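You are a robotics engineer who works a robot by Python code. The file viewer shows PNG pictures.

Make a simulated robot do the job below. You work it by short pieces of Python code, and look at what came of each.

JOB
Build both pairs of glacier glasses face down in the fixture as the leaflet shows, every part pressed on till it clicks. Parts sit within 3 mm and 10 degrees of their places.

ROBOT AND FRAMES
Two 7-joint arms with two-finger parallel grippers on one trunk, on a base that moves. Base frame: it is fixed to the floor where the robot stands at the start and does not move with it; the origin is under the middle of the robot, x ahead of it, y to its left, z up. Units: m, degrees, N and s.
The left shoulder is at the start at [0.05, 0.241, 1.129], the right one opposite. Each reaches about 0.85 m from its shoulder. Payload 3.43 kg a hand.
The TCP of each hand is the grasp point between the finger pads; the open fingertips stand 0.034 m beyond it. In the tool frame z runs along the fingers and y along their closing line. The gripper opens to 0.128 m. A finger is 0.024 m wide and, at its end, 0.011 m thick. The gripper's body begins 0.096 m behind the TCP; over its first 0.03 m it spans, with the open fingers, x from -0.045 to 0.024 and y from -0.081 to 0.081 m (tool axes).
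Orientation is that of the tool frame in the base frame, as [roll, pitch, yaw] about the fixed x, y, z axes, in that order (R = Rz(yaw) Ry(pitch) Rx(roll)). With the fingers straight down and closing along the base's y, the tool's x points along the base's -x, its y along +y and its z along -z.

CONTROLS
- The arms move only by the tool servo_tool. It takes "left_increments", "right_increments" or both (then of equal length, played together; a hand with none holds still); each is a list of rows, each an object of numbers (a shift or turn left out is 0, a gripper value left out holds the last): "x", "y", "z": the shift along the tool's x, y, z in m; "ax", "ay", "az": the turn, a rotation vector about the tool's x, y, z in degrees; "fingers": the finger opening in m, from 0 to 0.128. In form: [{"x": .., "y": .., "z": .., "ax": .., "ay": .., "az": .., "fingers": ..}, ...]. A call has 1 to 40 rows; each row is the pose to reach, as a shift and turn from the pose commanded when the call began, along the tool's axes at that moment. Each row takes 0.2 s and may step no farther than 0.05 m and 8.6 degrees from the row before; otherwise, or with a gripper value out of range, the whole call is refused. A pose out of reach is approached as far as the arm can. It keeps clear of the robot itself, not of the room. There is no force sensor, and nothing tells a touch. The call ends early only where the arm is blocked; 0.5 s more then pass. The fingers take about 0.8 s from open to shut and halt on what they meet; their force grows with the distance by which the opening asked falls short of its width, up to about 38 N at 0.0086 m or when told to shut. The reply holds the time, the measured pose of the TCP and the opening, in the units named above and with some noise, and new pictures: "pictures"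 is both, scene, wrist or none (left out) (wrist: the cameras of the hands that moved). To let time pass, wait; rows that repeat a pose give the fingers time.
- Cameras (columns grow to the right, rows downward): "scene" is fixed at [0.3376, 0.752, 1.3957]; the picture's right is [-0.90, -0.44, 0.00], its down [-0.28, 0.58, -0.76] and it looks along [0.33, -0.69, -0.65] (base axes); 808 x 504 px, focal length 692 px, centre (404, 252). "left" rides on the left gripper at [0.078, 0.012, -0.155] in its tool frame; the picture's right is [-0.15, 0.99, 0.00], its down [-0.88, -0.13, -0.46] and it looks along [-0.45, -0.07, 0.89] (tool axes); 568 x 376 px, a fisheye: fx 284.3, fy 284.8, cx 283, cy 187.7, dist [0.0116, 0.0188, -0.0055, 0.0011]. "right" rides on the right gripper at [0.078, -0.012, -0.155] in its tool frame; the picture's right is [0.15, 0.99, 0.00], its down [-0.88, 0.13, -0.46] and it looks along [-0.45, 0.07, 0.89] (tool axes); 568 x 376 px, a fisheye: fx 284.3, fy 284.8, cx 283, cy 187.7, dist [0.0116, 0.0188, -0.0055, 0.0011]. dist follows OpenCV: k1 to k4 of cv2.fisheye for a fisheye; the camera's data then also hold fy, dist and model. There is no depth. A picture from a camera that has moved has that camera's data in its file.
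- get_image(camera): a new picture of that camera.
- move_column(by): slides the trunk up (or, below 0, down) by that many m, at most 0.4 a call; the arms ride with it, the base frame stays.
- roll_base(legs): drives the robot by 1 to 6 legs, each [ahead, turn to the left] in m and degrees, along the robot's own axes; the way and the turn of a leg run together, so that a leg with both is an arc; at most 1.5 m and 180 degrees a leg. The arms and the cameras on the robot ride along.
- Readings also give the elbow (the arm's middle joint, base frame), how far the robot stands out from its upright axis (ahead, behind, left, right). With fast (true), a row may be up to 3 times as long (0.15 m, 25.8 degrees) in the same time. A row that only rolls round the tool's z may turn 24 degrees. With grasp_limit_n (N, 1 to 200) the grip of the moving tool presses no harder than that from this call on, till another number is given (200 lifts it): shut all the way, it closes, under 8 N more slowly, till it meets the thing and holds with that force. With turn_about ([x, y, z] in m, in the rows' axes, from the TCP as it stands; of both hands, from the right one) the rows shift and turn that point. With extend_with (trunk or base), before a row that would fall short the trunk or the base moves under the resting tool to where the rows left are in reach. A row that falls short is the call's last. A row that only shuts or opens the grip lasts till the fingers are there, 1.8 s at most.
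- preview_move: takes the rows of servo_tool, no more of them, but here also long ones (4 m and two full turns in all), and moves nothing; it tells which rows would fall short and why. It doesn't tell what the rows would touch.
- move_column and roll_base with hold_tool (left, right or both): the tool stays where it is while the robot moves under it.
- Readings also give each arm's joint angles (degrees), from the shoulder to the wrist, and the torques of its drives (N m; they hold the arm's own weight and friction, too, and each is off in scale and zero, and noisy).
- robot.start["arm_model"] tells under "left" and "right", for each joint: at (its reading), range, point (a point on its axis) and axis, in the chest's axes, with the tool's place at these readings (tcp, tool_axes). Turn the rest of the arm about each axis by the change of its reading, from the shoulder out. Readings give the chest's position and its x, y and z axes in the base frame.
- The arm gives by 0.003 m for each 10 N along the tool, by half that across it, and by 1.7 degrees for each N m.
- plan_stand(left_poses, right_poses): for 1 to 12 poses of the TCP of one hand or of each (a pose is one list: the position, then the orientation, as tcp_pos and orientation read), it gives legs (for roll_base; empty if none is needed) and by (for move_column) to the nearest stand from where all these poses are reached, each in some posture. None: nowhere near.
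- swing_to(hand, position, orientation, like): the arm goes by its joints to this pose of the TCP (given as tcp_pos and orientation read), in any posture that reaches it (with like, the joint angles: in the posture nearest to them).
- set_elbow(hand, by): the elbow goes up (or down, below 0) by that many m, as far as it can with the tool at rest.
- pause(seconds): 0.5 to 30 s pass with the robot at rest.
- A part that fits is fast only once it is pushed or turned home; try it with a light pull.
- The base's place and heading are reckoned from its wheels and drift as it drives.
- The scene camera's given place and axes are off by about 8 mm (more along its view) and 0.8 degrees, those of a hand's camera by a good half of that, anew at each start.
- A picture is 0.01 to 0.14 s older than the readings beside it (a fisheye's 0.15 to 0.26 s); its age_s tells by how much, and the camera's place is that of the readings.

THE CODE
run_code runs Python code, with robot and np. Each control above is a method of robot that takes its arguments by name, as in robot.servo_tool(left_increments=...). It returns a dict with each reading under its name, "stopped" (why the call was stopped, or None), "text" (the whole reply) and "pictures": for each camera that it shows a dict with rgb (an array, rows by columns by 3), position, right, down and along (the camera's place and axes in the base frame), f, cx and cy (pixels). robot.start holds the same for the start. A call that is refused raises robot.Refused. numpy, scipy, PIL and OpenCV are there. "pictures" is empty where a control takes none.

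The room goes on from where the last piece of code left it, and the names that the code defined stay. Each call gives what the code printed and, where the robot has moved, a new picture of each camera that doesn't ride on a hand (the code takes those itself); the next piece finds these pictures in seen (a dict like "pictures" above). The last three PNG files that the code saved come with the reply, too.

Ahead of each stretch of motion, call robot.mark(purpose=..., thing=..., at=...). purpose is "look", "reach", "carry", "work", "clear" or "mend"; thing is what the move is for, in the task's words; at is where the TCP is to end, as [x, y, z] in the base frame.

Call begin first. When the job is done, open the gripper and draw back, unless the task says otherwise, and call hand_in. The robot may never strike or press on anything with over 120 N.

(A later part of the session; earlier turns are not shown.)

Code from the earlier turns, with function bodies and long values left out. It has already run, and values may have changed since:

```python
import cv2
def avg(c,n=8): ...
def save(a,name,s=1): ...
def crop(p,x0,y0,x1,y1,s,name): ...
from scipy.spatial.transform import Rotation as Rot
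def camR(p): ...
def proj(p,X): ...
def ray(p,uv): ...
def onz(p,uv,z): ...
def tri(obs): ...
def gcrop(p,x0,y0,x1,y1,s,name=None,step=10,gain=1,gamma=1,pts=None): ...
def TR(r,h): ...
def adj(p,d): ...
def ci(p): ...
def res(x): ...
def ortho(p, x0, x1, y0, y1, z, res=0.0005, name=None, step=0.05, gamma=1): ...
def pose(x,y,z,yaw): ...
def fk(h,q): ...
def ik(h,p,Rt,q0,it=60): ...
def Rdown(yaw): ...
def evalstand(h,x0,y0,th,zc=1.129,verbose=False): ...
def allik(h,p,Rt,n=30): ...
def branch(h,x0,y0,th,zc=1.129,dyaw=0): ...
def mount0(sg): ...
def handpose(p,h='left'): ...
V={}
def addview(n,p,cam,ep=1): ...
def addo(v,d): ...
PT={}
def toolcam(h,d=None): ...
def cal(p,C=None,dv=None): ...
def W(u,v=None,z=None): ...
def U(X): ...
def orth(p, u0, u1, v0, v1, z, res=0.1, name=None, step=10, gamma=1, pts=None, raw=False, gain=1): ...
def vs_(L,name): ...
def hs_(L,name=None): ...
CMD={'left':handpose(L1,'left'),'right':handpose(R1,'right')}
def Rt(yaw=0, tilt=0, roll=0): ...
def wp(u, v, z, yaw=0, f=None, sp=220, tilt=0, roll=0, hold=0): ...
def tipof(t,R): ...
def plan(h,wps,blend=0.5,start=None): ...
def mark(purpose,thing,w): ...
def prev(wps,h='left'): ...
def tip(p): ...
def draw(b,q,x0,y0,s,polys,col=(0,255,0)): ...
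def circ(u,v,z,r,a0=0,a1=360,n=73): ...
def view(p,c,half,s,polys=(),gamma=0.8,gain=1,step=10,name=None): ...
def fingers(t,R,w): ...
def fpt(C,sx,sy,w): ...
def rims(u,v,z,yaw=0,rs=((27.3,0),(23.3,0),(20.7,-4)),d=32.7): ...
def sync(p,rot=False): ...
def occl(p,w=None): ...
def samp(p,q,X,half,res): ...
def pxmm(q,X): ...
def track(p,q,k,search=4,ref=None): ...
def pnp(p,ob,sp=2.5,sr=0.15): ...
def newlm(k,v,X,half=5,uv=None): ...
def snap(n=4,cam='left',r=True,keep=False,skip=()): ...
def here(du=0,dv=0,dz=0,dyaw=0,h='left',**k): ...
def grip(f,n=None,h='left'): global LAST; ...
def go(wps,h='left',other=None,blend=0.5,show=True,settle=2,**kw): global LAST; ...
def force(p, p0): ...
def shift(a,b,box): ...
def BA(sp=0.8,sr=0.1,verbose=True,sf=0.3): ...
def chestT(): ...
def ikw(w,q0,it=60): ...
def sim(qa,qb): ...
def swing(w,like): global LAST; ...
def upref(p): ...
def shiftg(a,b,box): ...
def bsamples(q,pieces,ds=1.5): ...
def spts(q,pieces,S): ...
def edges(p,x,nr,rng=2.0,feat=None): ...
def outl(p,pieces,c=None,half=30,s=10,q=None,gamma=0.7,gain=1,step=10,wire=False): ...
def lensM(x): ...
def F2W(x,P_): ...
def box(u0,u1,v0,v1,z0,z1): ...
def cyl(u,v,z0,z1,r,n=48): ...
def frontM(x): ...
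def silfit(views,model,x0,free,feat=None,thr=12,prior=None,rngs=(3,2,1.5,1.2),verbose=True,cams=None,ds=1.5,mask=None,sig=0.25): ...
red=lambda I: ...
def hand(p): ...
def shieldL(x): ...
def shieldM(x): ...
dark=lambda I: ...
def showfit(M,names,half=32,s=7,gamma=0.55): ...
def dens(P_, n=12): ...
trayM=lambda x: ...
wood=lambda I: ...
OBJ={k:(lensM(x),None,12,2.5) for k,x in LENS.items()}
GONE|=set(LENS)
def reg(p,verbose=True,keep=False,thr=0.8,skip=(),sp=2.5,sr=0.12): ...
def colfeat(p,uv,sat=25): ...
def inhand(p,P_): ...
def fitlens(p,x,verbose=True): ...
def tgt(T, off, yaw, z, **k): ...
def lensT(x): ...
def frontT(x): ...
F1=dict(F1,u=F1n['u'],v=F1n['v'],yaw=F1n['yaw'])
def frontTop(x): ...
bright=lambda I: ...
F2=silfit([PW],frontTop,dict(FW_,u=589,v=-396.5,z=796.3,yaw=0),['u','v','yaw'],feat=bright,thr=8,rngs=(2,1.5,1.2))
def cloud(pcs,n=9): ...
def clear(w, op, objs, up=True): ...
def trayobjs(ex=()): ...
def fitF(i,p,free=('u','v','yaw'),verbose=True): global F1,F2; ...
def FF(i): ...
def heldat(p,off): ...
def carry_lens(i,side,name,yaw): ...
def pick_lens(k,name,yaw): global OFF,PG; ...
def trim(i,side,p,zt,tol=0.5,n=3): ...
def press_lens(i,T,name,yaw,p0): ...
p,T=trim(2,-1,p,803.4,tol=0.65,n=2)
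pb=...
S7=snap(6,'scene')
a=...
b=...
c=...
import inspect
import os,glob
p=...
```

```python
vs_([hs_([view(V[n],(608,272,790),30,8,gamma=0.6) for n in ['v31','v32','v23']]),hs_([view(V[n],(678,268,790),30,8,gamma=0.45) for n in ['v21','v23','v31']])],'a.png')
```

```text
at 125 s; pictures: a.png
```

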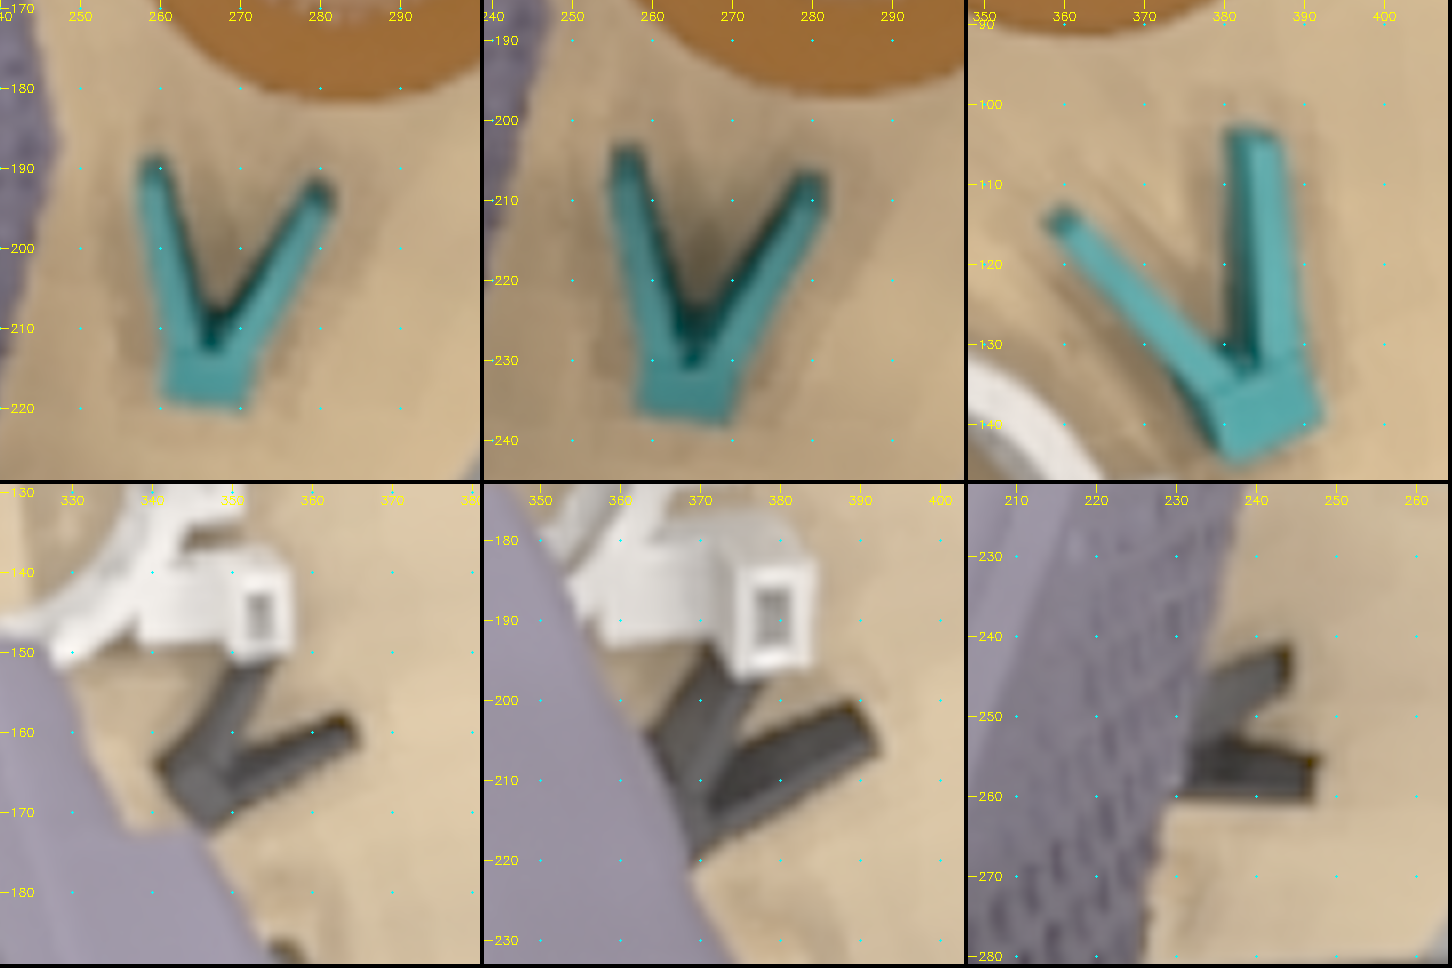

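View /workdir/runs/start0/leaf.png

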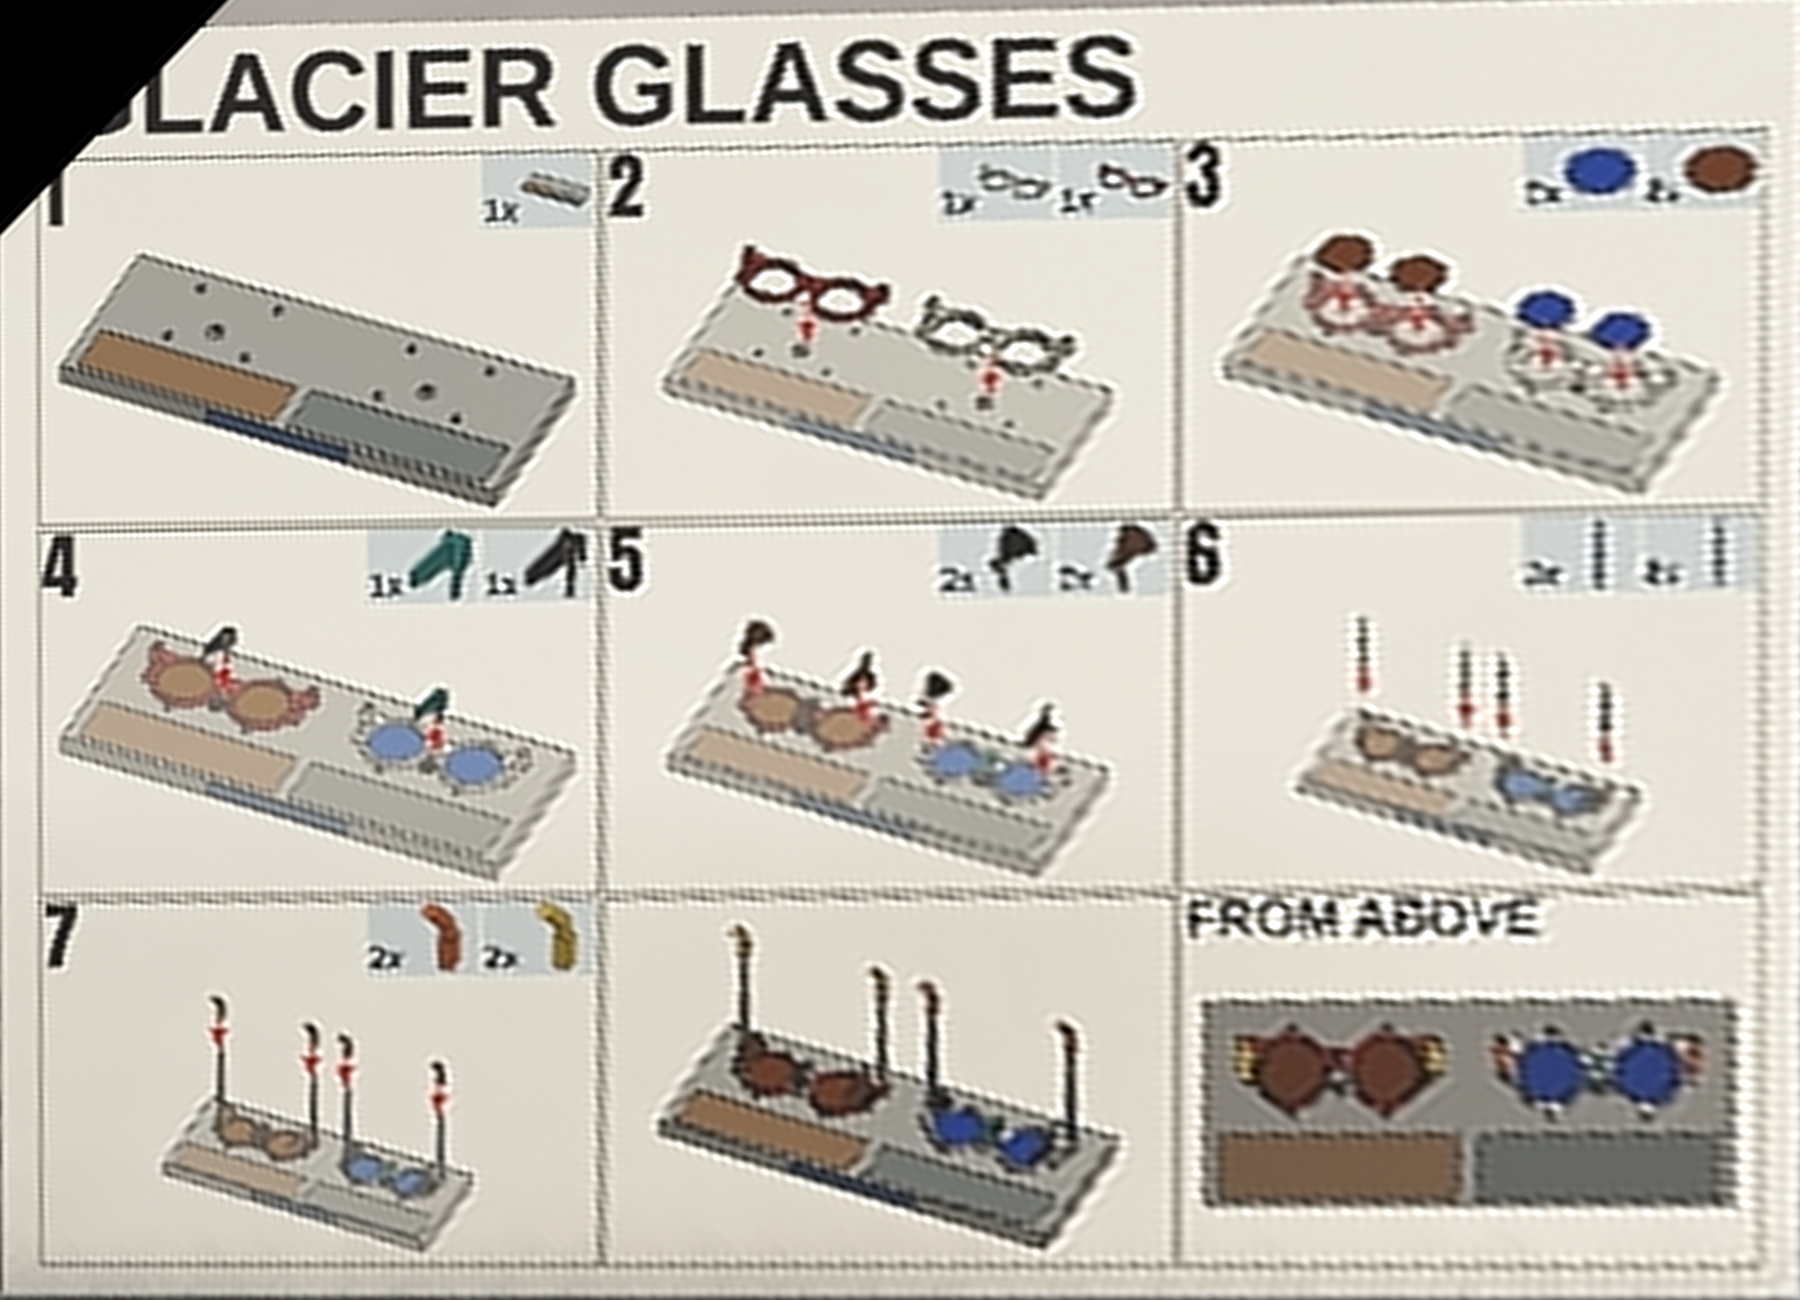

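```python
def noseL(x):
    L=[box(-x['a'],x['a'],-x['b'],x['b'],x['zb'],x['h'])]
    for s in(-1,1):
        p0=np.array([-x['a']+0.5,s*x['y0']]); p1=np.array([-x['L'],s*x['y1']]); d=(p1-p0)/np.linalg.norm(p1-p0); n=np.array([-d[1],d[0]])*x['t']/2
        L.append(np.array([[*(p+k*n),z] for p in(p0,p1) for k in(-1,1) for z in(x['zl'],x['hl'])]))
    return L
def noseM(x): return [F2W(x,P_) for P_ in noseL(x)]
teal=lambda I:255*(I[...,1]-I[...,0])/(I[...,1]+I[...,0]+10)
x0=dict(u=617,v=277,z=785.5,yaw=30,a=3,b=4.5,h=8,zb=0,y0=2.5,L=23,y1=10,t=2.5,zl=0,hl=8)
vs=['v31','v32','v23','v21']
x=silfit([V[n] for n in vs],noseM,x0,['u','v','yaw'],feat=teal,thr=15,rngs=(5,4,3,2),prior=dict(yaw=15))
x=silfit([V[n] for n in vs],noseM,x,['u','v','yaw','a','b','h','y0','L','y1','t','hl'],feat=teal,thr=15,rngs=(3,2,1.5,1.2),prior=dict(yaw=15),ds=1)
NT=x
vs_([showfit(noseM(x),vs[:3],half=28,s=8),showfit(noseM(x),['v21','v52','v42'],half=28,s=8)],'a.png')
```

```text
u=623.52(0.08) v=275.99(0.07) yaw=20.14(0.26) n [82, 88, 102, 76] med 0.39
u=622.20(0.12) v=275.36(0.08) yaw=19.93(0.22) a=3.35(0.13) b=4.68(0.07) h=10.38(0.39) y0=3.64(0.09) L=20.62(0.18) y1=9.04(0.06) t=2.42(0.09) hl=8.92(0.35) n [118, 129, 148, 108] med 0.22
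at 125 s; pictures: a.png
```

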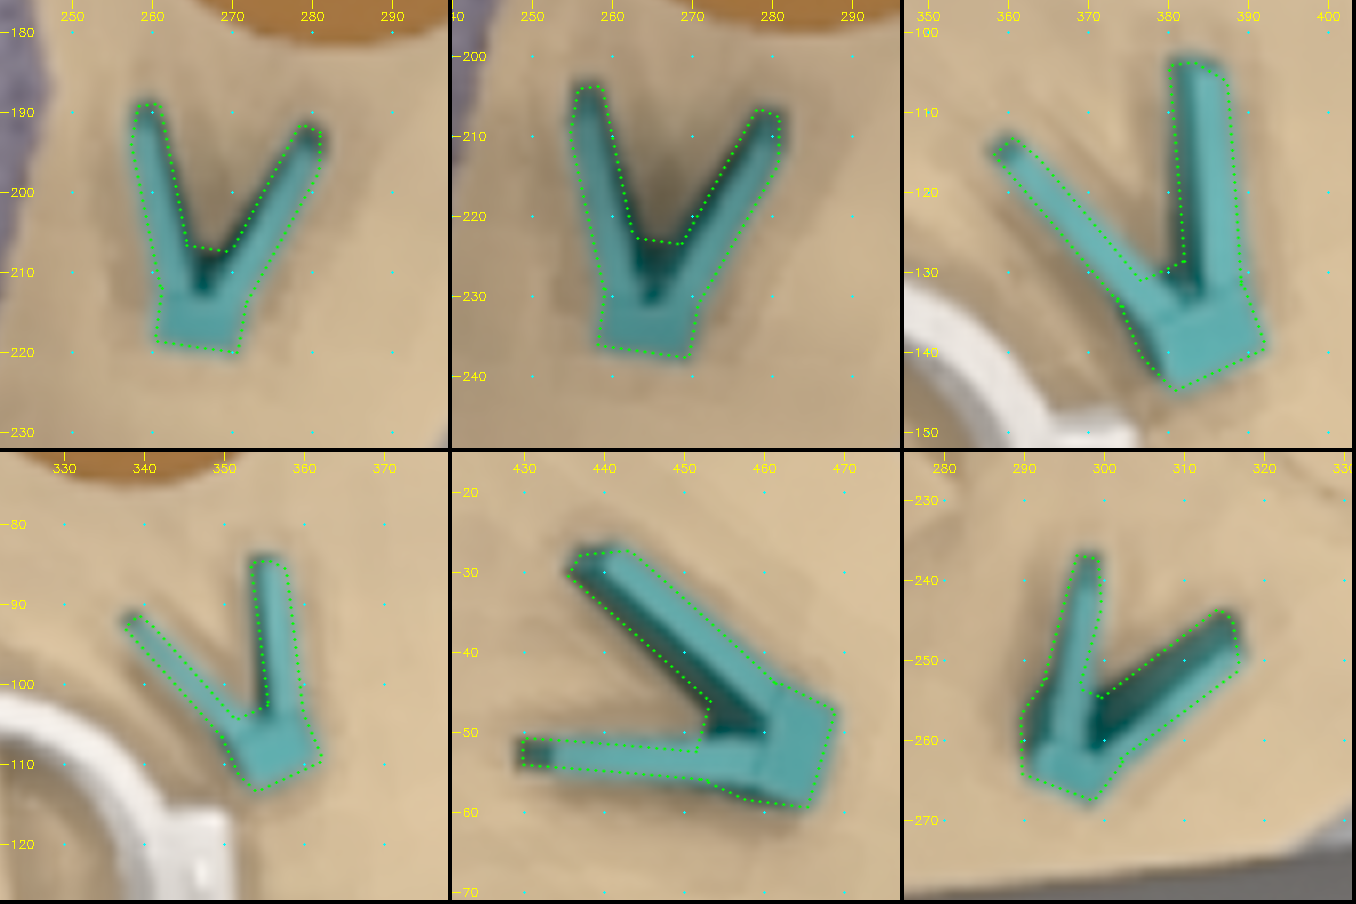

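```python
nred=lambda I:-I[...,0]
vs=['v31','v32','v33','v23','v21','v52','v42','v43','v50']
x=silfit([V[n] for n in vs],noseM,NT,['u','v','yaw','a','b','h','y0','L','y1','t','hl'],feat=nred,thr=15,rngs=(2,1.5,1.2),prior=dict(yaw=15),ds=1)
NT=x
vb=['v21','v23','v52','v51','v50','v5','v60']
xb=silfit([V[n] for n in vb],noseM,dict(NT,u=686,v=261,yaw=-45),['u','v','yaw'],feat=dark,thr=15,rngs=(6,5,4,3,2,1.2),prior=dict(yaw=25,u=8,v=8))
vs_([showfit(noseM(x),['v32','v23','v52','v42'],half=24,s=8),showfit(noseM(xb),['v21','v23','v52','v50'],half=24,s=8,gamma=0.5),showfit(noseM(xb),['v5','v60','v42',S7],half=24,s=8,gamma=0.5)],'a.png')
```

```text
u=622.06(0.08) v=275.33(0.06) yaw=19.98(0.14) a=3.64(0.09) b=5.09(0.04) h=11.36(0.23) y0=2.97(0.07) L=21.28(0.11) y1=9.43(0.04) t=3.25(0.06) hl=10.06(0.18) n [125, 135, 132, 144, 113, 141, 116, 102, 140] med 0.22
u=685.56(0.06) v=261.49(0.05) yaw=-53.28(0.26) n [38, 29, 77, 75, 76, 49, 67] med 0.23
at 125 s; pictures: a.png
```

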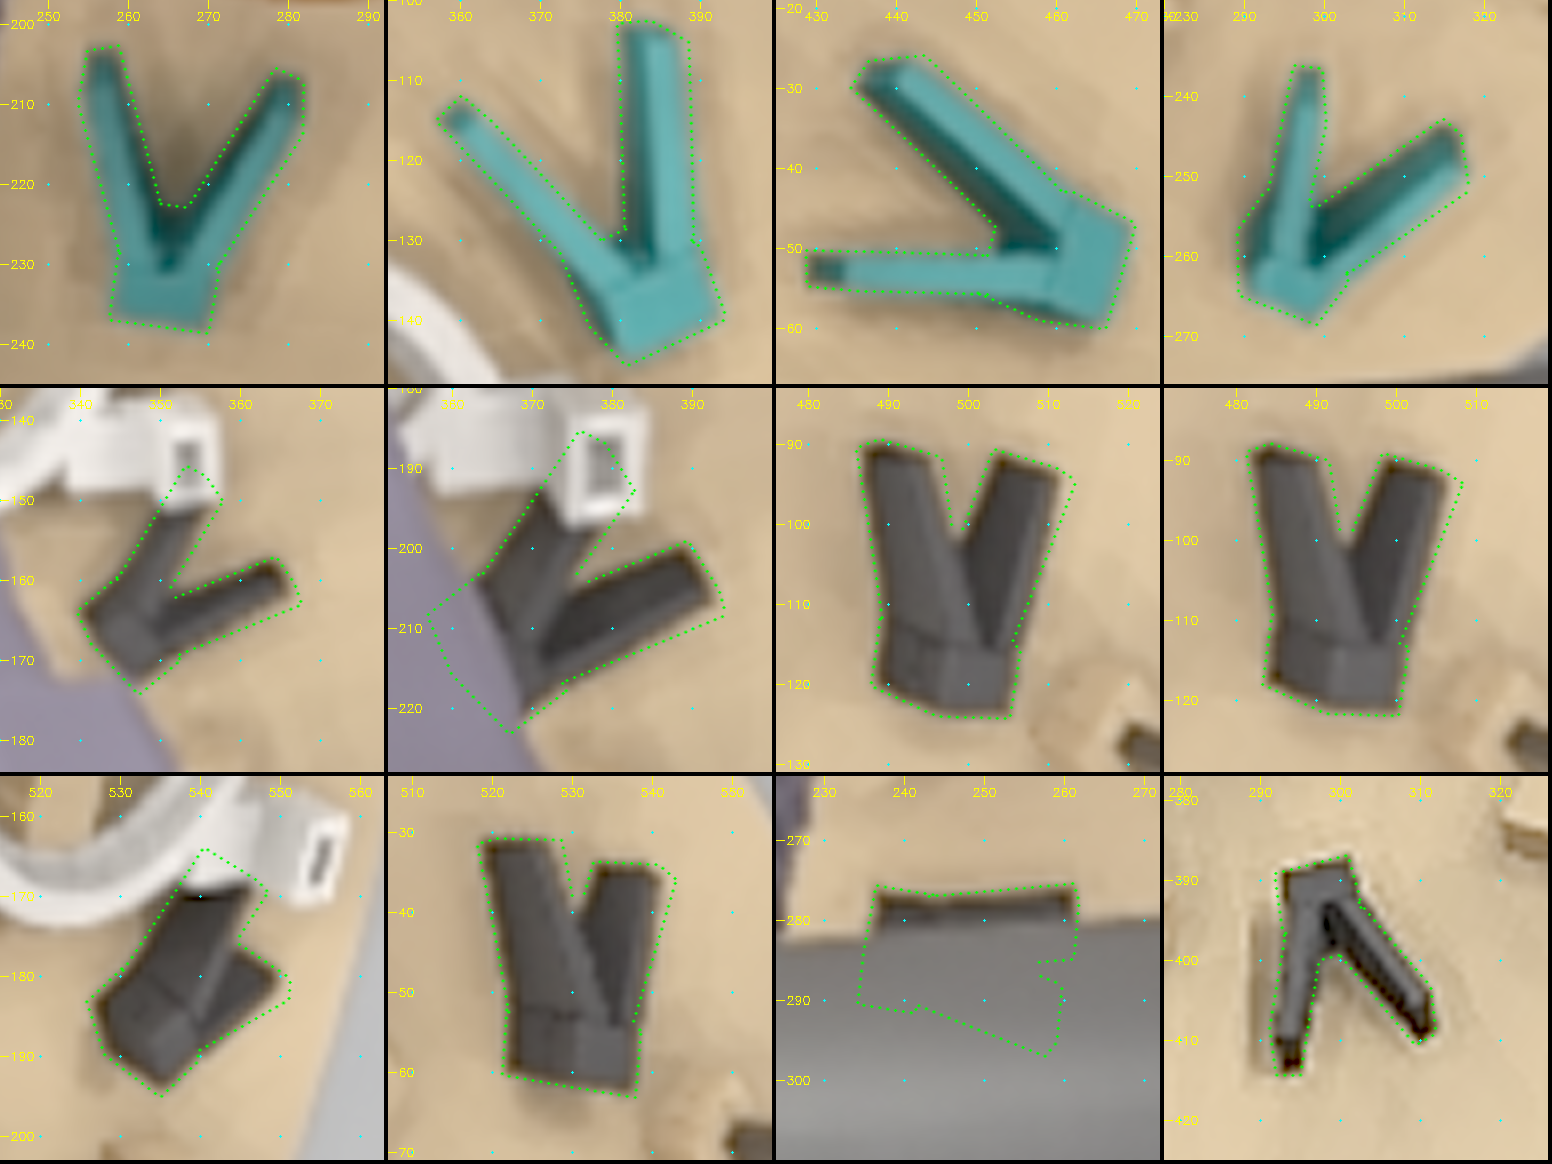

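```python
def noseL(x):
    L=[box(-x['a'],x['a'],-x['b'],x['b'],x['zb'],x['h'])]
    for s in(-1,1):
        p0=np.array([-x['a']+0.5,s*x['y0']]); p1=np.array([-x['L'],s*x['y1']]); d=(p1-p0)/np.linalg.norm(p1-p0); n=np.array([-d[1],d[0]])*x['t']/2
        L.append(np.array([[*(p+k*n),z] for p,zz in((p0,(x['zl'],x['hl'])),(p1,(x['zl2'],x['hl2']))) for k in(-1,1) for z in zz]))
    return L
xb.update(hl2=9,zl2=0)
vb=['v52','v51','v50','v60','v61','v62']
xb=silfit([V[n] for n in vb]+[S7],noseM,xb,['u','v','yaw','a','b','h','y0','L','y1','t','hl','hl2'],feat=dark,thr=15,rngs=(2,1.5,1.2),prior=dict(yaw=15),ds=1)
lum=lambda I:-(I@np.array([.299,.587,.114],np.float32))
xt=silfit([V[n] for n in vs],noseM,dict(xb,u=NT['u'],v=NT['v'],yaw=NT['yaw']),['u','v','yaw','a','b','h','y0','L','y1','t','hl','hl2'],feat=lum,thr=10,rngs=(2,1.5,1.2),prior=dict(yaw=15),ds=1)
vs_([showfit(noseM(xt),['v32','v23','v52','v42'],half=24,s=8),showfit(noseM(xb),['v21','v52','v60',S7],half=24,s=8,gamma=0.5)],'a.png')
L=[]
for n,F in [('v59',F1),('v58',F1),('v41',F1),('v20',F1),('v69',F2),('v68',F2),('v49',F2),('v29',F2)]:
    L.append(view(V[n],tuple(U(F2W(F,[9,0,7]))),20,9,gamma=0.7 if F is F1 else 2.0))
vs_([hs_(L[:4]),hs_(L[4:])],'b.png')
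```

```text
u=685.43(0.14) v=261.37(0.18) yaw=-53.78(0.21) a=3.54(0.22) b=4.85(0.08) h=11.67(0.14) y0=3.09(0.19) L=21.33(0.22) y1=9.43(0.06) t=2.91(0.11) hl=12.31(0.21) hl2=8.14(0.14) n [124, 122, 120, 109, 111, 111, 101] med 0.12
u=622.06(0.10) v=275.23(0.07) yaw=19.57(0.16) a=3.51(0.11) b=5.11(0.05) h=11.71(0.28) y0=2.68(0.09) L=21.27(0.13) y1=9.55(0.04) t=3.23(0.06) hl=13.83(0.32) hl2=7.67(0.26) n [99, 105, 97, 93, 69, 121, 110, 92, 115] med 0.17
at 125 s; pictures: a.png, b.png
```

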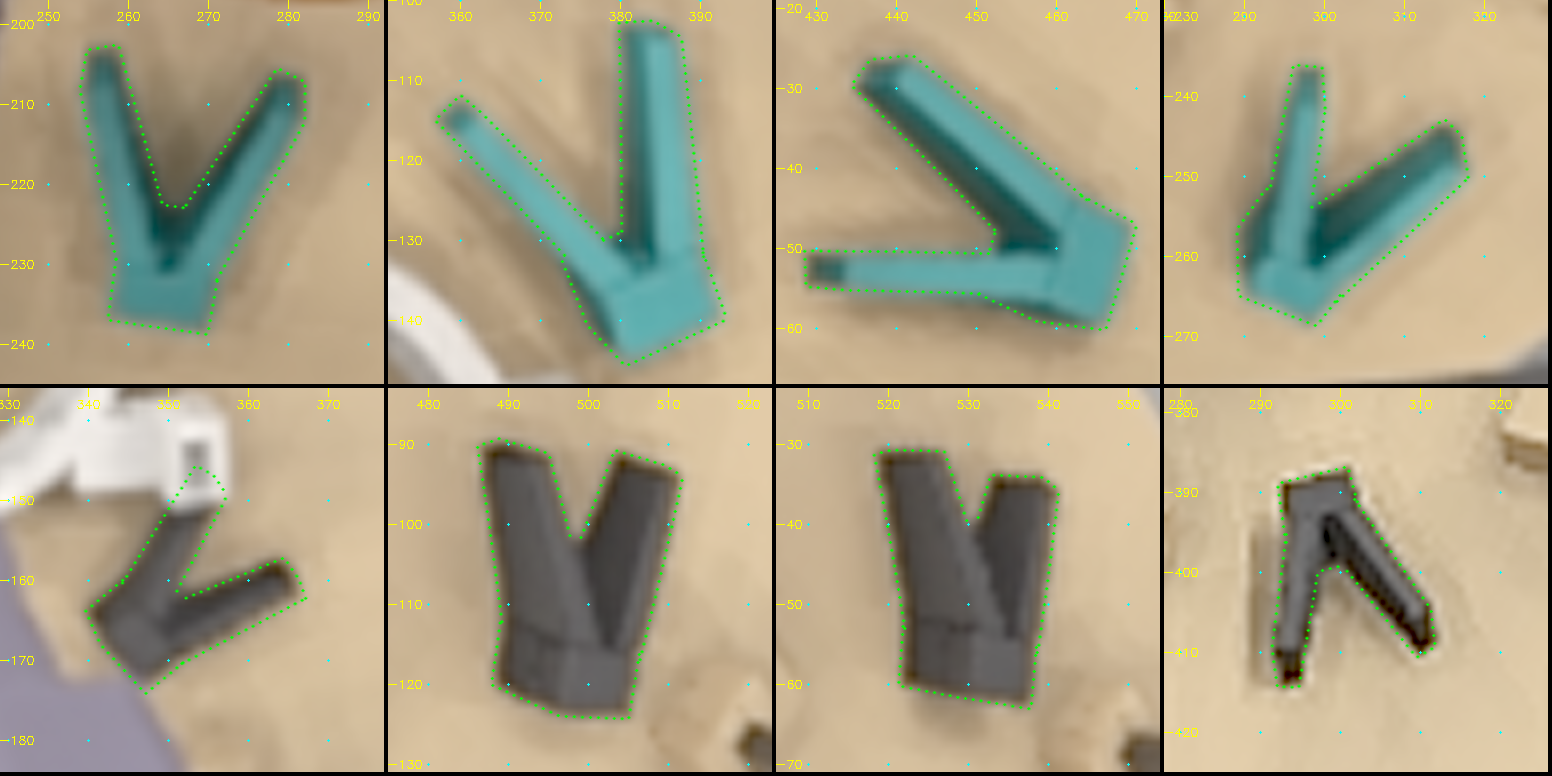

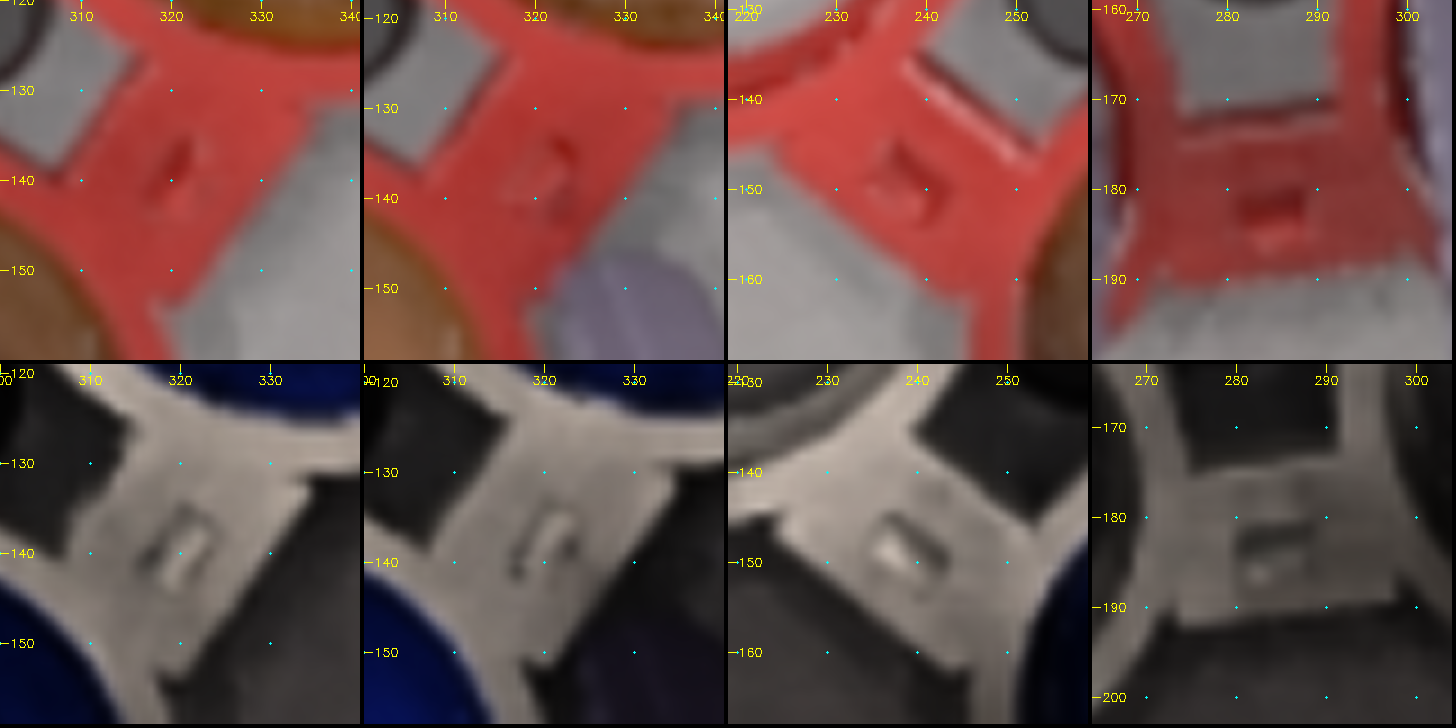

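```python
def lorth(p,F,u0,u1,v0,v1,dz,res=0.06,gamma=1,step=2,stretch=True,ch=None):
    q=cal(p); us=np.arange(u1,u0,-res); vs=np.arange(v1,v0,-res); G=np.stack(np.broadcast_arrays(us[:,None],vs[None,:],dz+0.0),-1)
    uv=proj(q,F2W(F,G)).astype(np.float32); b=cv2.remap(p['rgb'].astype(np.float32),uv[...,0],uv[...,1],cv2.INTER_CUBIC)
    if stretch:
        g=b@np.array([.299,.587,.114],np.float32); h,w=g.shape; c=g[h//4:-h//4,w//4:-w//4]; lo,hi=c.min()-3,c.max()+3; b=np.repeat((np.clip((g-lo)/(hi-lo),0,1)*255)[...,None],3,-1)
    b=(255*(np.clip(b,0,255)/255)**gamma).astype(np.uint8).copy()
    for x in np.arange(np.ceil(u0/step)*step,u1,step):
        Y=int(round((u1-x)/res)); cv2.putText(b,'%g'%x,(2,Y+4),0,0.4,(255,255,0),1)
        for y in np.arange(np.ceil(v0/step)*step,v1,step): cv2.circle(b,(int(round((v1-y)/res)),Y),1,(0,255,255),-1)
    for y in np.arange(np.ceil(v0/step)*step,v1,step): cv2.putText(b,'%g'%y,(int((v1-y)/res)-8,12),0,0.4,(255,255,0),1)
    return b
def fitFv(F,p,i):
    return silfit([p],frontM,F,['u','v','yaw'],feat=red,thr=25,rngs=(3,2,1.2),verbose=False) if i==1 else silfit([p],frontTop,F,['u','v','yaw'],feat=bright,thr=8,rngs=(2.5,1.5,1.2),verbose=False)
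print(F1,F2)
FV={}
for n,i in [('v59',1),('v41',1),('v20',1),('v15',1),('v69',2),('v49',2),('v29',2),('v26',2)]: FV[n]=fitFv(FF(i),V[n],i); print(n,[round(FV[n][k],2) for k in('u','v','yaw')], (U(cal(V[n])['position'])-U(F2W(FV[n],[9,0,6.3]))).round(0))
L=[lorth(V[n],FV[n],0,19,-9,9,6.3,res=0.05) for n in FV]
vs_([hs_(L[:4]),hs_(L[4:])],'b.png')
```

```text
{'d': 33.05854495086334, 'R': 26.64341148331674, 't': 5.6425686743080785, 'hu': 19.289316133076536, 'hv': 66.110373393859, 'ha': 4.2802938005119975, 'hb': 3.58884896872716, 'hz': 13.193414565720536, 'lv': 65.46765946759817, 'lu': 8.343007402483886, 'b0': 2.462632539230854, 'b1': 15.162507941504215, 'eu': 4.240907833349043, 'u': 588.2567229760245, 'v': -219.54225627836735, 'z': 796.9301669585564, 'yaw': 0.035745736471549557} {'d': 32.93197876790409, 'R': 27.12165336257799, 't': 6.248645058530437, 'hu': 19.03605593394191, 'hv': 65.92980590358775, 'ha': 5.286525861131575, 'hb': 3.7957034782180594, 'hz': 14.048143918654105, 'lv': 65.81964893656553, 'lu': 8.817343634366038, 'b0': 1.8295986086018645, 'b1': 15.546322396678041, 'eu': 4.880079901970069, 'u': 589.1835756529536, 'v': -397.1034169850616, 'z': 796.3, 'yaw': 0.44600488294504115}
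v59 [588.27, -219.55, 0.04] [-51.  37. 183.]
v41 [588.23, -219.53, -0.07] [-70. -18. 184.]
v20 [590.82, -220.09, -0.14] [-89.  13. 184.]
v15 [588.87, -218.28, -0.01] [-88.  13. 180.]
v69 [589.18, -397.1, 0.44] [-51.  36. 185.]
v49 [589.34, -397.03, 0.18] [-70. -19. 185.]
v29 [589.23, -397.01, 0.2] [-88.  13. 182.]
v26 [589.67, -398.18, -0.01] [-87.  12. 183.]
at 125 s; pictures: b.png
```

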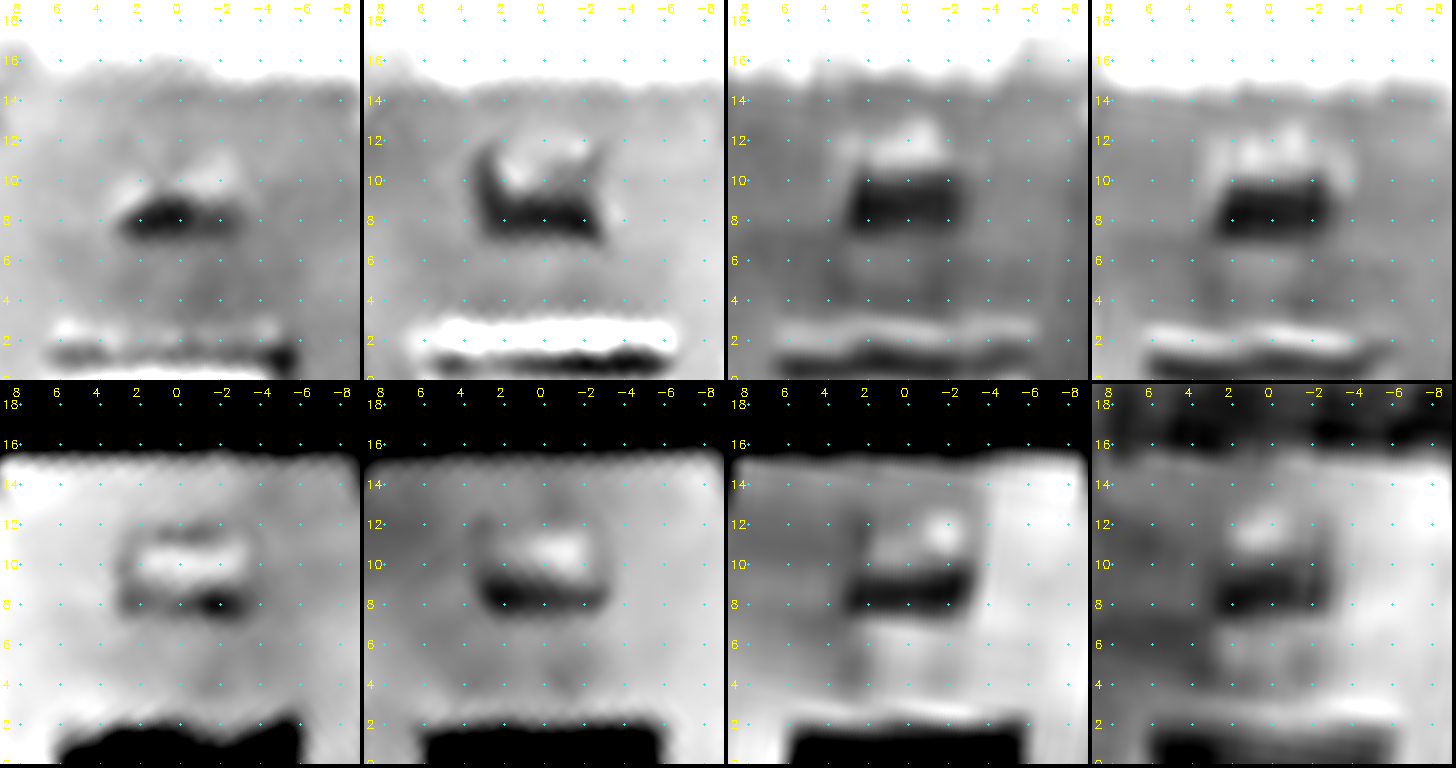

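```python
NB=xb; NT=dict(xb,u=xt['u'],v=xt['v'],yaw=xt['yaw'])
print({k:U(PT[k]).round(1).tolist() for k in PT})
print(GONE, OBJ.keys())
ARMB={k:[W(box(U(PT[k])[0]-4,U(PT[k])[0]+4,U(PT[k])[1]-3,U(PT[k])[1]+3,785,903)),W(box(U(PT[k])[0]-9,U(PT[k])[0]+9,U(PT[k])[1]-9,U(PT[k])[1]+9,785,805))] for k in('arm1','arm2','arm3','arm4')}
G=U(F2W(NB,[-9.13,0,0])); yw=NB['yaw']-90; print(G,yw)
for w in [wp(G[0],G[1],788.5,yw),wp(G[0],G[1],825,yw),wp(G[0]-20,G[1],835,yw)]: print(clear(w,35,{**trayobjs(),**ARMB,'me':noseM(NB)}))
c=tipof(*CMD['left'])
path=[wp(c[0],c[1],828,c[3],sp=110),wp(600,120,860,-125,f=35),wp(632,262,845,yw),wp(G[0],G[1],822,yw,sp=150),wp(G[0],G[1],801,yw,sp=70)]
prev(path)
hs_([view(S7,(690,230,830),(110,90),4),view(V['v60'],(700,220,810),(70,90),4)],'a.png')
```

```text
{'tray_nr': [472.6, -88.6, 785.5], 'tray_nl': [472.9, 311.4, 785.5], 'tray_fl': [741.2, 310.3, 785.5], 'lens_b2': [565.2, 195.0, 794.9], 'lens_br1': [565.2, 129.2, 794.8], 'lens_br2': [565.5, 261.9, 794.9], 'whingeL': [655.8, 267.7, 807.8], 'whingeR': [656.0, 135.5, 807.8], 'rhingeL': [655.2, 87.7, 807.8], 'arm1': [712.1, 271.4, 900.2], 'arm2': [712.1, 226.5, 900.2], 'arm3': [712.2, 181.8, 900.2], 'tip1': [696.7, 72.5, 830.9], 'tip2': [695.9, 30.7, 830.9], 'tip3': [696.3, -11.4, 830.9], 'peg1': [577.5, -218.3, 797.5], 'fix_nl': [495.0, -123.8, 795.7], 'A1': [544.4, -135.2, 796.5], 'B1': [543.8, -301.1, 796.7], 'C1': [499.6, -301.7, 796.8], 'D1': [500.1, -135.5, 796.5], 'A2': [544.5, -313.7, 796.8], 'B2': [543.6, -481.6, 796.7], 'C2': [499.8, -481.4, 796.8], 'D2': [500.8, -315.0, 796.8], 'fix_fl': [638.3, -123.9, 795.7], 'fix_fr': [637.5, -493.5, 795.7], 'fix_nr': [494.4, -493.2, 795.7], 'peg2': [577.2, -397.7, 797.5], 'rhingeR': [656.2, -44.9, 807.9], 'tip4': [696.4, -53.3, 831.0], 'arm4': [712.2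, 137.0, 900.2], 'tray_fr': [741.0, -88.3, 785.5], 'leaf_bl': [794.3, 340.7, 782.0], 'leaf_br': [800.1, -80.0, 782.8], 'lens_b1': [565.1, 63.6, 794.9], 'lab0_0': [505.3, -143.0, 796.8], 'lab0_1': [505.2, -164.8, 796.8], 'lab0_2': [505.1, -186.8, 796.8], 'lab0_3': [504.8, -208.7, 796.8], 'lab0_4': [504.5, -231.6, 796.7], 'lab0_5': [504.3, -253.5, 796.7], 'lab0_6': [504.6, -275.5, 796.8], 'lab0_7': [503.9, -297.7, 796.9], 'lab0_8': [503.9, -319.1, 796.8], 'lab0_9': [503.7, -341.4, 796.8], 'lab0_10': [503.4, -363.2, 796.8], 'lab0_11': [503.4, -385.6, 796.8], 'lab0_12': [503.3, -407.4, 796.8], 'lab0_13': [503.0, -429.4, 796.8], 'lab0_14': [502.8, -451.4, 796.8], 'lab0_15': [502.5, -473.7, 796.8], 'lab1_0': [522.3, -143.1, 796.8], 'lab1_1': [522.1, -164.9, 796.8], 'lab1_2': [522.0, -186.9, 796.9], 'lab1_3': [521.8, -208.9, 796.8], 'lab1_4': [521.7, -231.4, 796.9], 'lab1_5': [521.5, -253.7, 796.8], 'lab1_6': [521.4, -275.5, 796.8], 'lab1_7': [521.2, -297.6, 796.8], 'lab1_8': [521.0, -319.4, 796.8], 'lab1_9': [519.0, -342.5, 797.2], 'lab1_10': [520.8, -363.4, 796.8], 'lab1_11': [520.5, -385.6, 796.7], 'lab1_12': [520.3, -407.4, 796.8], 'lab1_13': [520.2, -429.6, 796.8], 'lab1_14': [520.0, -451.3, 796.8], 'lab1_15': [519.8, -474.1, 796.7], 'lab2_0': [540.2, -143.2, 796.8], 'lab2_1': [540.1, -165.2, 796.8], 'lab2_2': [539.8, -187.1, 796.8], 'lab2_3': [539.8, -209.0, 796.9], 'lab2_4': [539.7, -231.8, 796.8], 'lab2_5': [539.8, -253.8, 796.8], 'lab2_6': [539.4, -276.0, 796.8], 'lab2_7': [539.3, -297.7, 796.8], 'lab2_8': [538.9, -319.9, 796.7], 'lab2_9': [538.7, -341.9, 796.8], 'lab2_10': [538.5, -363.5, 796.8], 'lab2_11': [538.6, -385.8, 796.8], 'lab2_12': [538.4, -407.9, 796.8], 'lab2_13': [538.3, -430.0, 796.8], 'lab2_14': [538.1, -451.7, 796.8], 'lab2_15': [537.9, -474.1, 796.7],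 'railR': [606.3, -5.4, 793.6], 'railL': [606.5, 60.5, 793.0], 'railR2': [606.4, -16.5, 792.2], 'railL2': [606.1, 49.5, 792.0]}
{'fix_nl', 'railR', 'lens_br1', 'rhingeR', 'whingeL', 'railR2', 'rhingeL', 'arm1', 'lens_b2', 'arm4', 'fix_nr', 'arm3', 'railL2', 'whingeR', 'leaf_br', 'railL', 'fix_fr', 'lens_br2', 'lens_b1', 'fix_fl', 'leaf_bl', 'arm2'} dict_keys(['k1', 'k2', 'b1', 'b2', 'tray'])
[680.0372 268.7392 785.5   ] -143.784783742871
{'arm1': 2.6, 'arm2': 6.7, 'me': 4.8}
{'arm1': 10.2, 'arm2': 8.9}
{}
every row is in reach
at 125 s; pictures: scene, a.png
```

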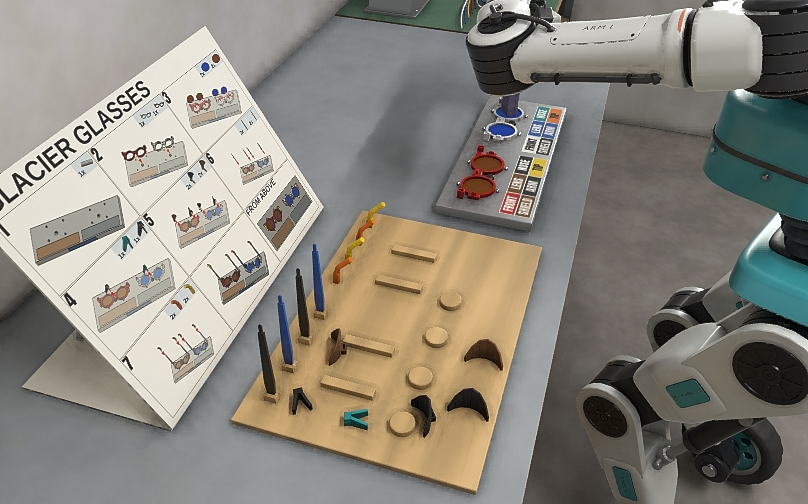

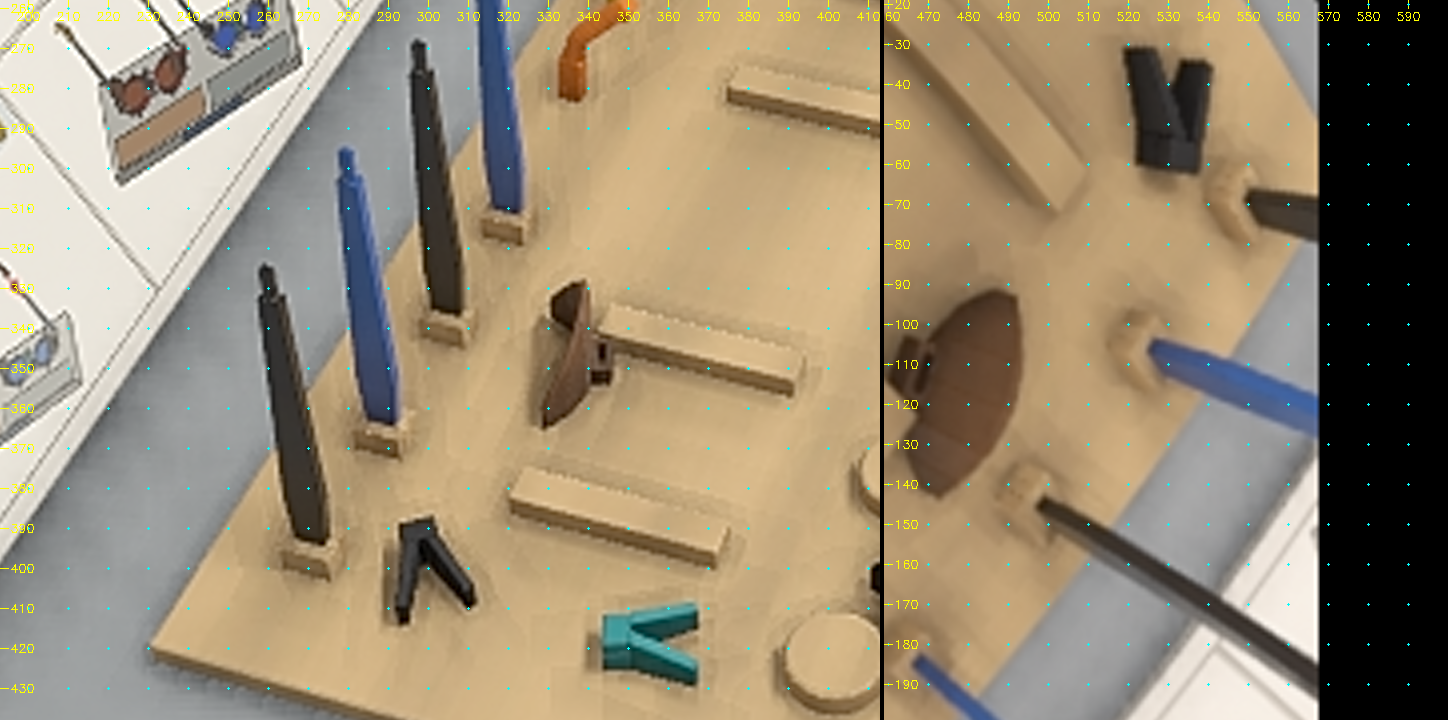

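```python
L=[]
for n in V:
    p=V[n]
    if p['cam']=='scene': continue
    q=cal(p); uv=proj(q,W(712,227,np.array([790,845,900.]))); oc=occl(p)
    vis=[(0<a[0]<567 and 0<a[1]<375 and not oc[int(a[1]),int(a[0])]) for a in uv]
    if any(vis): print(n,vis,end=' ')
hs_([V[n]['rgb'] for n in('v1','v5','v60')],'a.png'); hs_([V[n]['rgb'] for n in('L0','v21','v50')],'b.png')
```

```text
L0 [True, True, True] R0 [True, True, True] L1 [True, True, True] v1 [True, True, True] v3 [True, True, np.False_] v5 [True, True, np.False_] v14 [True, True, True] v36 [True, True, True] v50 [True, True, np.False_] v51 [True, True, np.False_] v52 [True, True, np.False_] v60 [True, np.False_, np.False_] v61 [True, np.False_, np.False_] v62 [True, np.False_, np.False_] Traceback (most recent call last):
  File "code88", line 8, in <module>
    hs_([V[n]['rgb'] for n in('v1','v5','v60')],'a.png'); hs_([V[n]['rgb'] for n in('L0','v21','v50')],'b.png')
    ~~~^^^^^^^^^^^^^^^^^^^^^^^^^^^^^^^^^^^^^^^^^^^^^^^^^
  File "code14", line 32, in hs_
    if name: Image.fromarray(b).save(name)
             ~~~~~~~~~~~~~~~^^^
TypeError: Cannot handle this data type: (1, 1, 3), <f4
at 125 s; pictures: none, as the robot has not moved
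```

```python
u8=lambda p:np.clip(p['rgb'],0,255).astype(np.uint8)
vs_([hs_([u8(V[n]) for n in('v1','v5','v50')]),hs_([u8(V[n]) for n in('L0','L1','v36')])],'a.png')
```

```text
at 125 s; pictures: a.png
```

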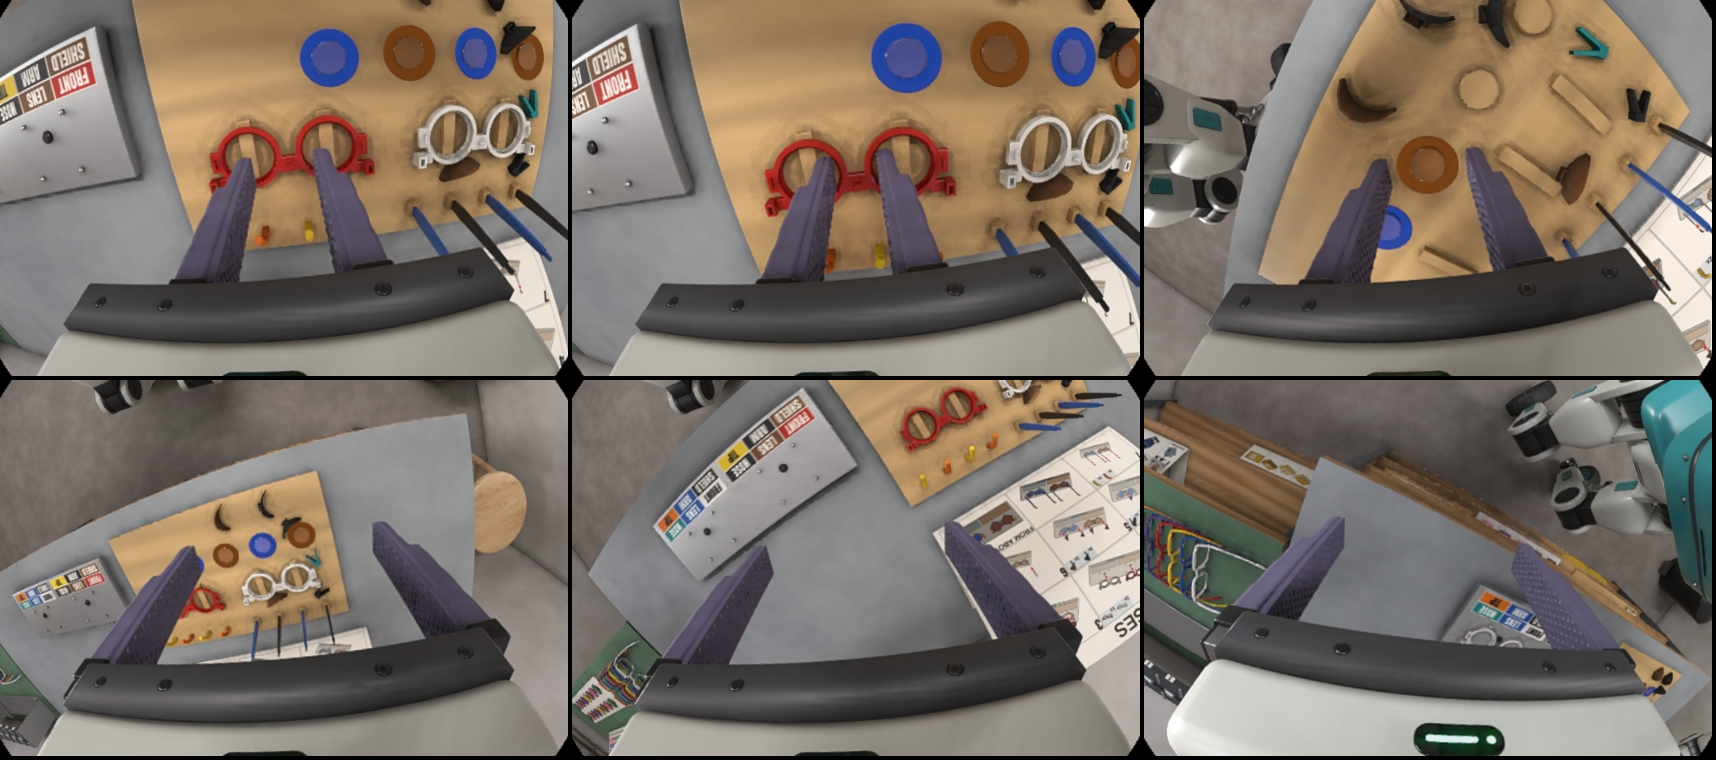

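```python
def armL(x):
    # origin: centre of the shoulder at the arm's foot; +x along its wide side
    def sec(w,t,z): return [[a*w/2,b*t/2,z] for a in(-1,1) for b in(-1,1)]
    return [np.array(sec(x['w0'],x['t0'],0)+sec(x['w1'],x['t1'],x['z1'])),np.array(sec(x['w1'],x['t1'],x['z1'])+sec(x['w2'],x['t2'],x['H'])),np.array(sec(x['pw'],x['pt'],x['H'])+sec(x['pw'],x['pt'],x['H']+x['ph']))]
def P2W(x,P_):
    Rr=Rot.from_euler('zxy',[x['yaw'],x.get('rx',0),x.get('ry',0)],degrees=True).as_matrix(); return W(np.asarray(P_,float)@Rr.T+[x['u'],x['v'],x['z']])
def armM(x): return [P2W(x,P_) for P_ in armL(x)]
A0=dict(u=712.1,v=271.4,z=793.5,yaw=0,rx=0,ry=0,w0=9,t0=4,w1=10,t1=4,z1=20,w2=6.5,t2=4,H=102,pw=4,pt=2.5,ph=5)
AR={k:dict(A0,u=U(PT[k])[0],v=U(PT[k])[1]) for k in('arm1','arm2','arm3','arm4')}
def allM(x): 
    L=[]
    for k in ('arm1','arm3'): L+=armM(dict(x,u=x['u'+k],v=x['v'+k]))
    return L
x0=dict(A0,**{'u'+k:AR[k]['u'] for k in AR},**{'v'+k:AR[k]['v'] for k in AR})
va=[V[n] for n in('v1','v3','v5','v50','v52','v60','L1')]+[S7]
x=silfit(va,allM,x0,['uarm1','varm1','uarm3','varm3','w0','t0','w1','t1','w2','t2','H','pw','pt','ph'],feat=dark,thr=15,rngs=(3,2,1.5,1.2),ds=1.5)
XA=x
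M=allM(x)
vs_([hs_([outl(S7,M,half=(40,70),s=6),outl(V['v5'],M,c=(520,255),half=(55,70),s=6)]),hs_([outl(V['v50'],M,c=(505,255),half=(65,60),s=6),outl(V['v1'],M,c=(500,235),half=(60,60),s=6)])],'a.png')
```

```text
uarm1=712.26(0.04) varm1=271.59(0.04) uarm3=712.13(0.04) varm3=181.55(0.02) w0=9.01(0.24) t0=2.74(0.15) w1=11.49(0.13) t1=3.75(0.09) w2=5.90(0.15) t2=3.32(0.11) H=97.10(0.38) pw=3.38(0.21) pt=1.94(0.14) ph=9.71(0.40) n [208, 182, 178, 241, 239, 144, 135, 200] med 0.15
at 125 s; pictures: a.png
```

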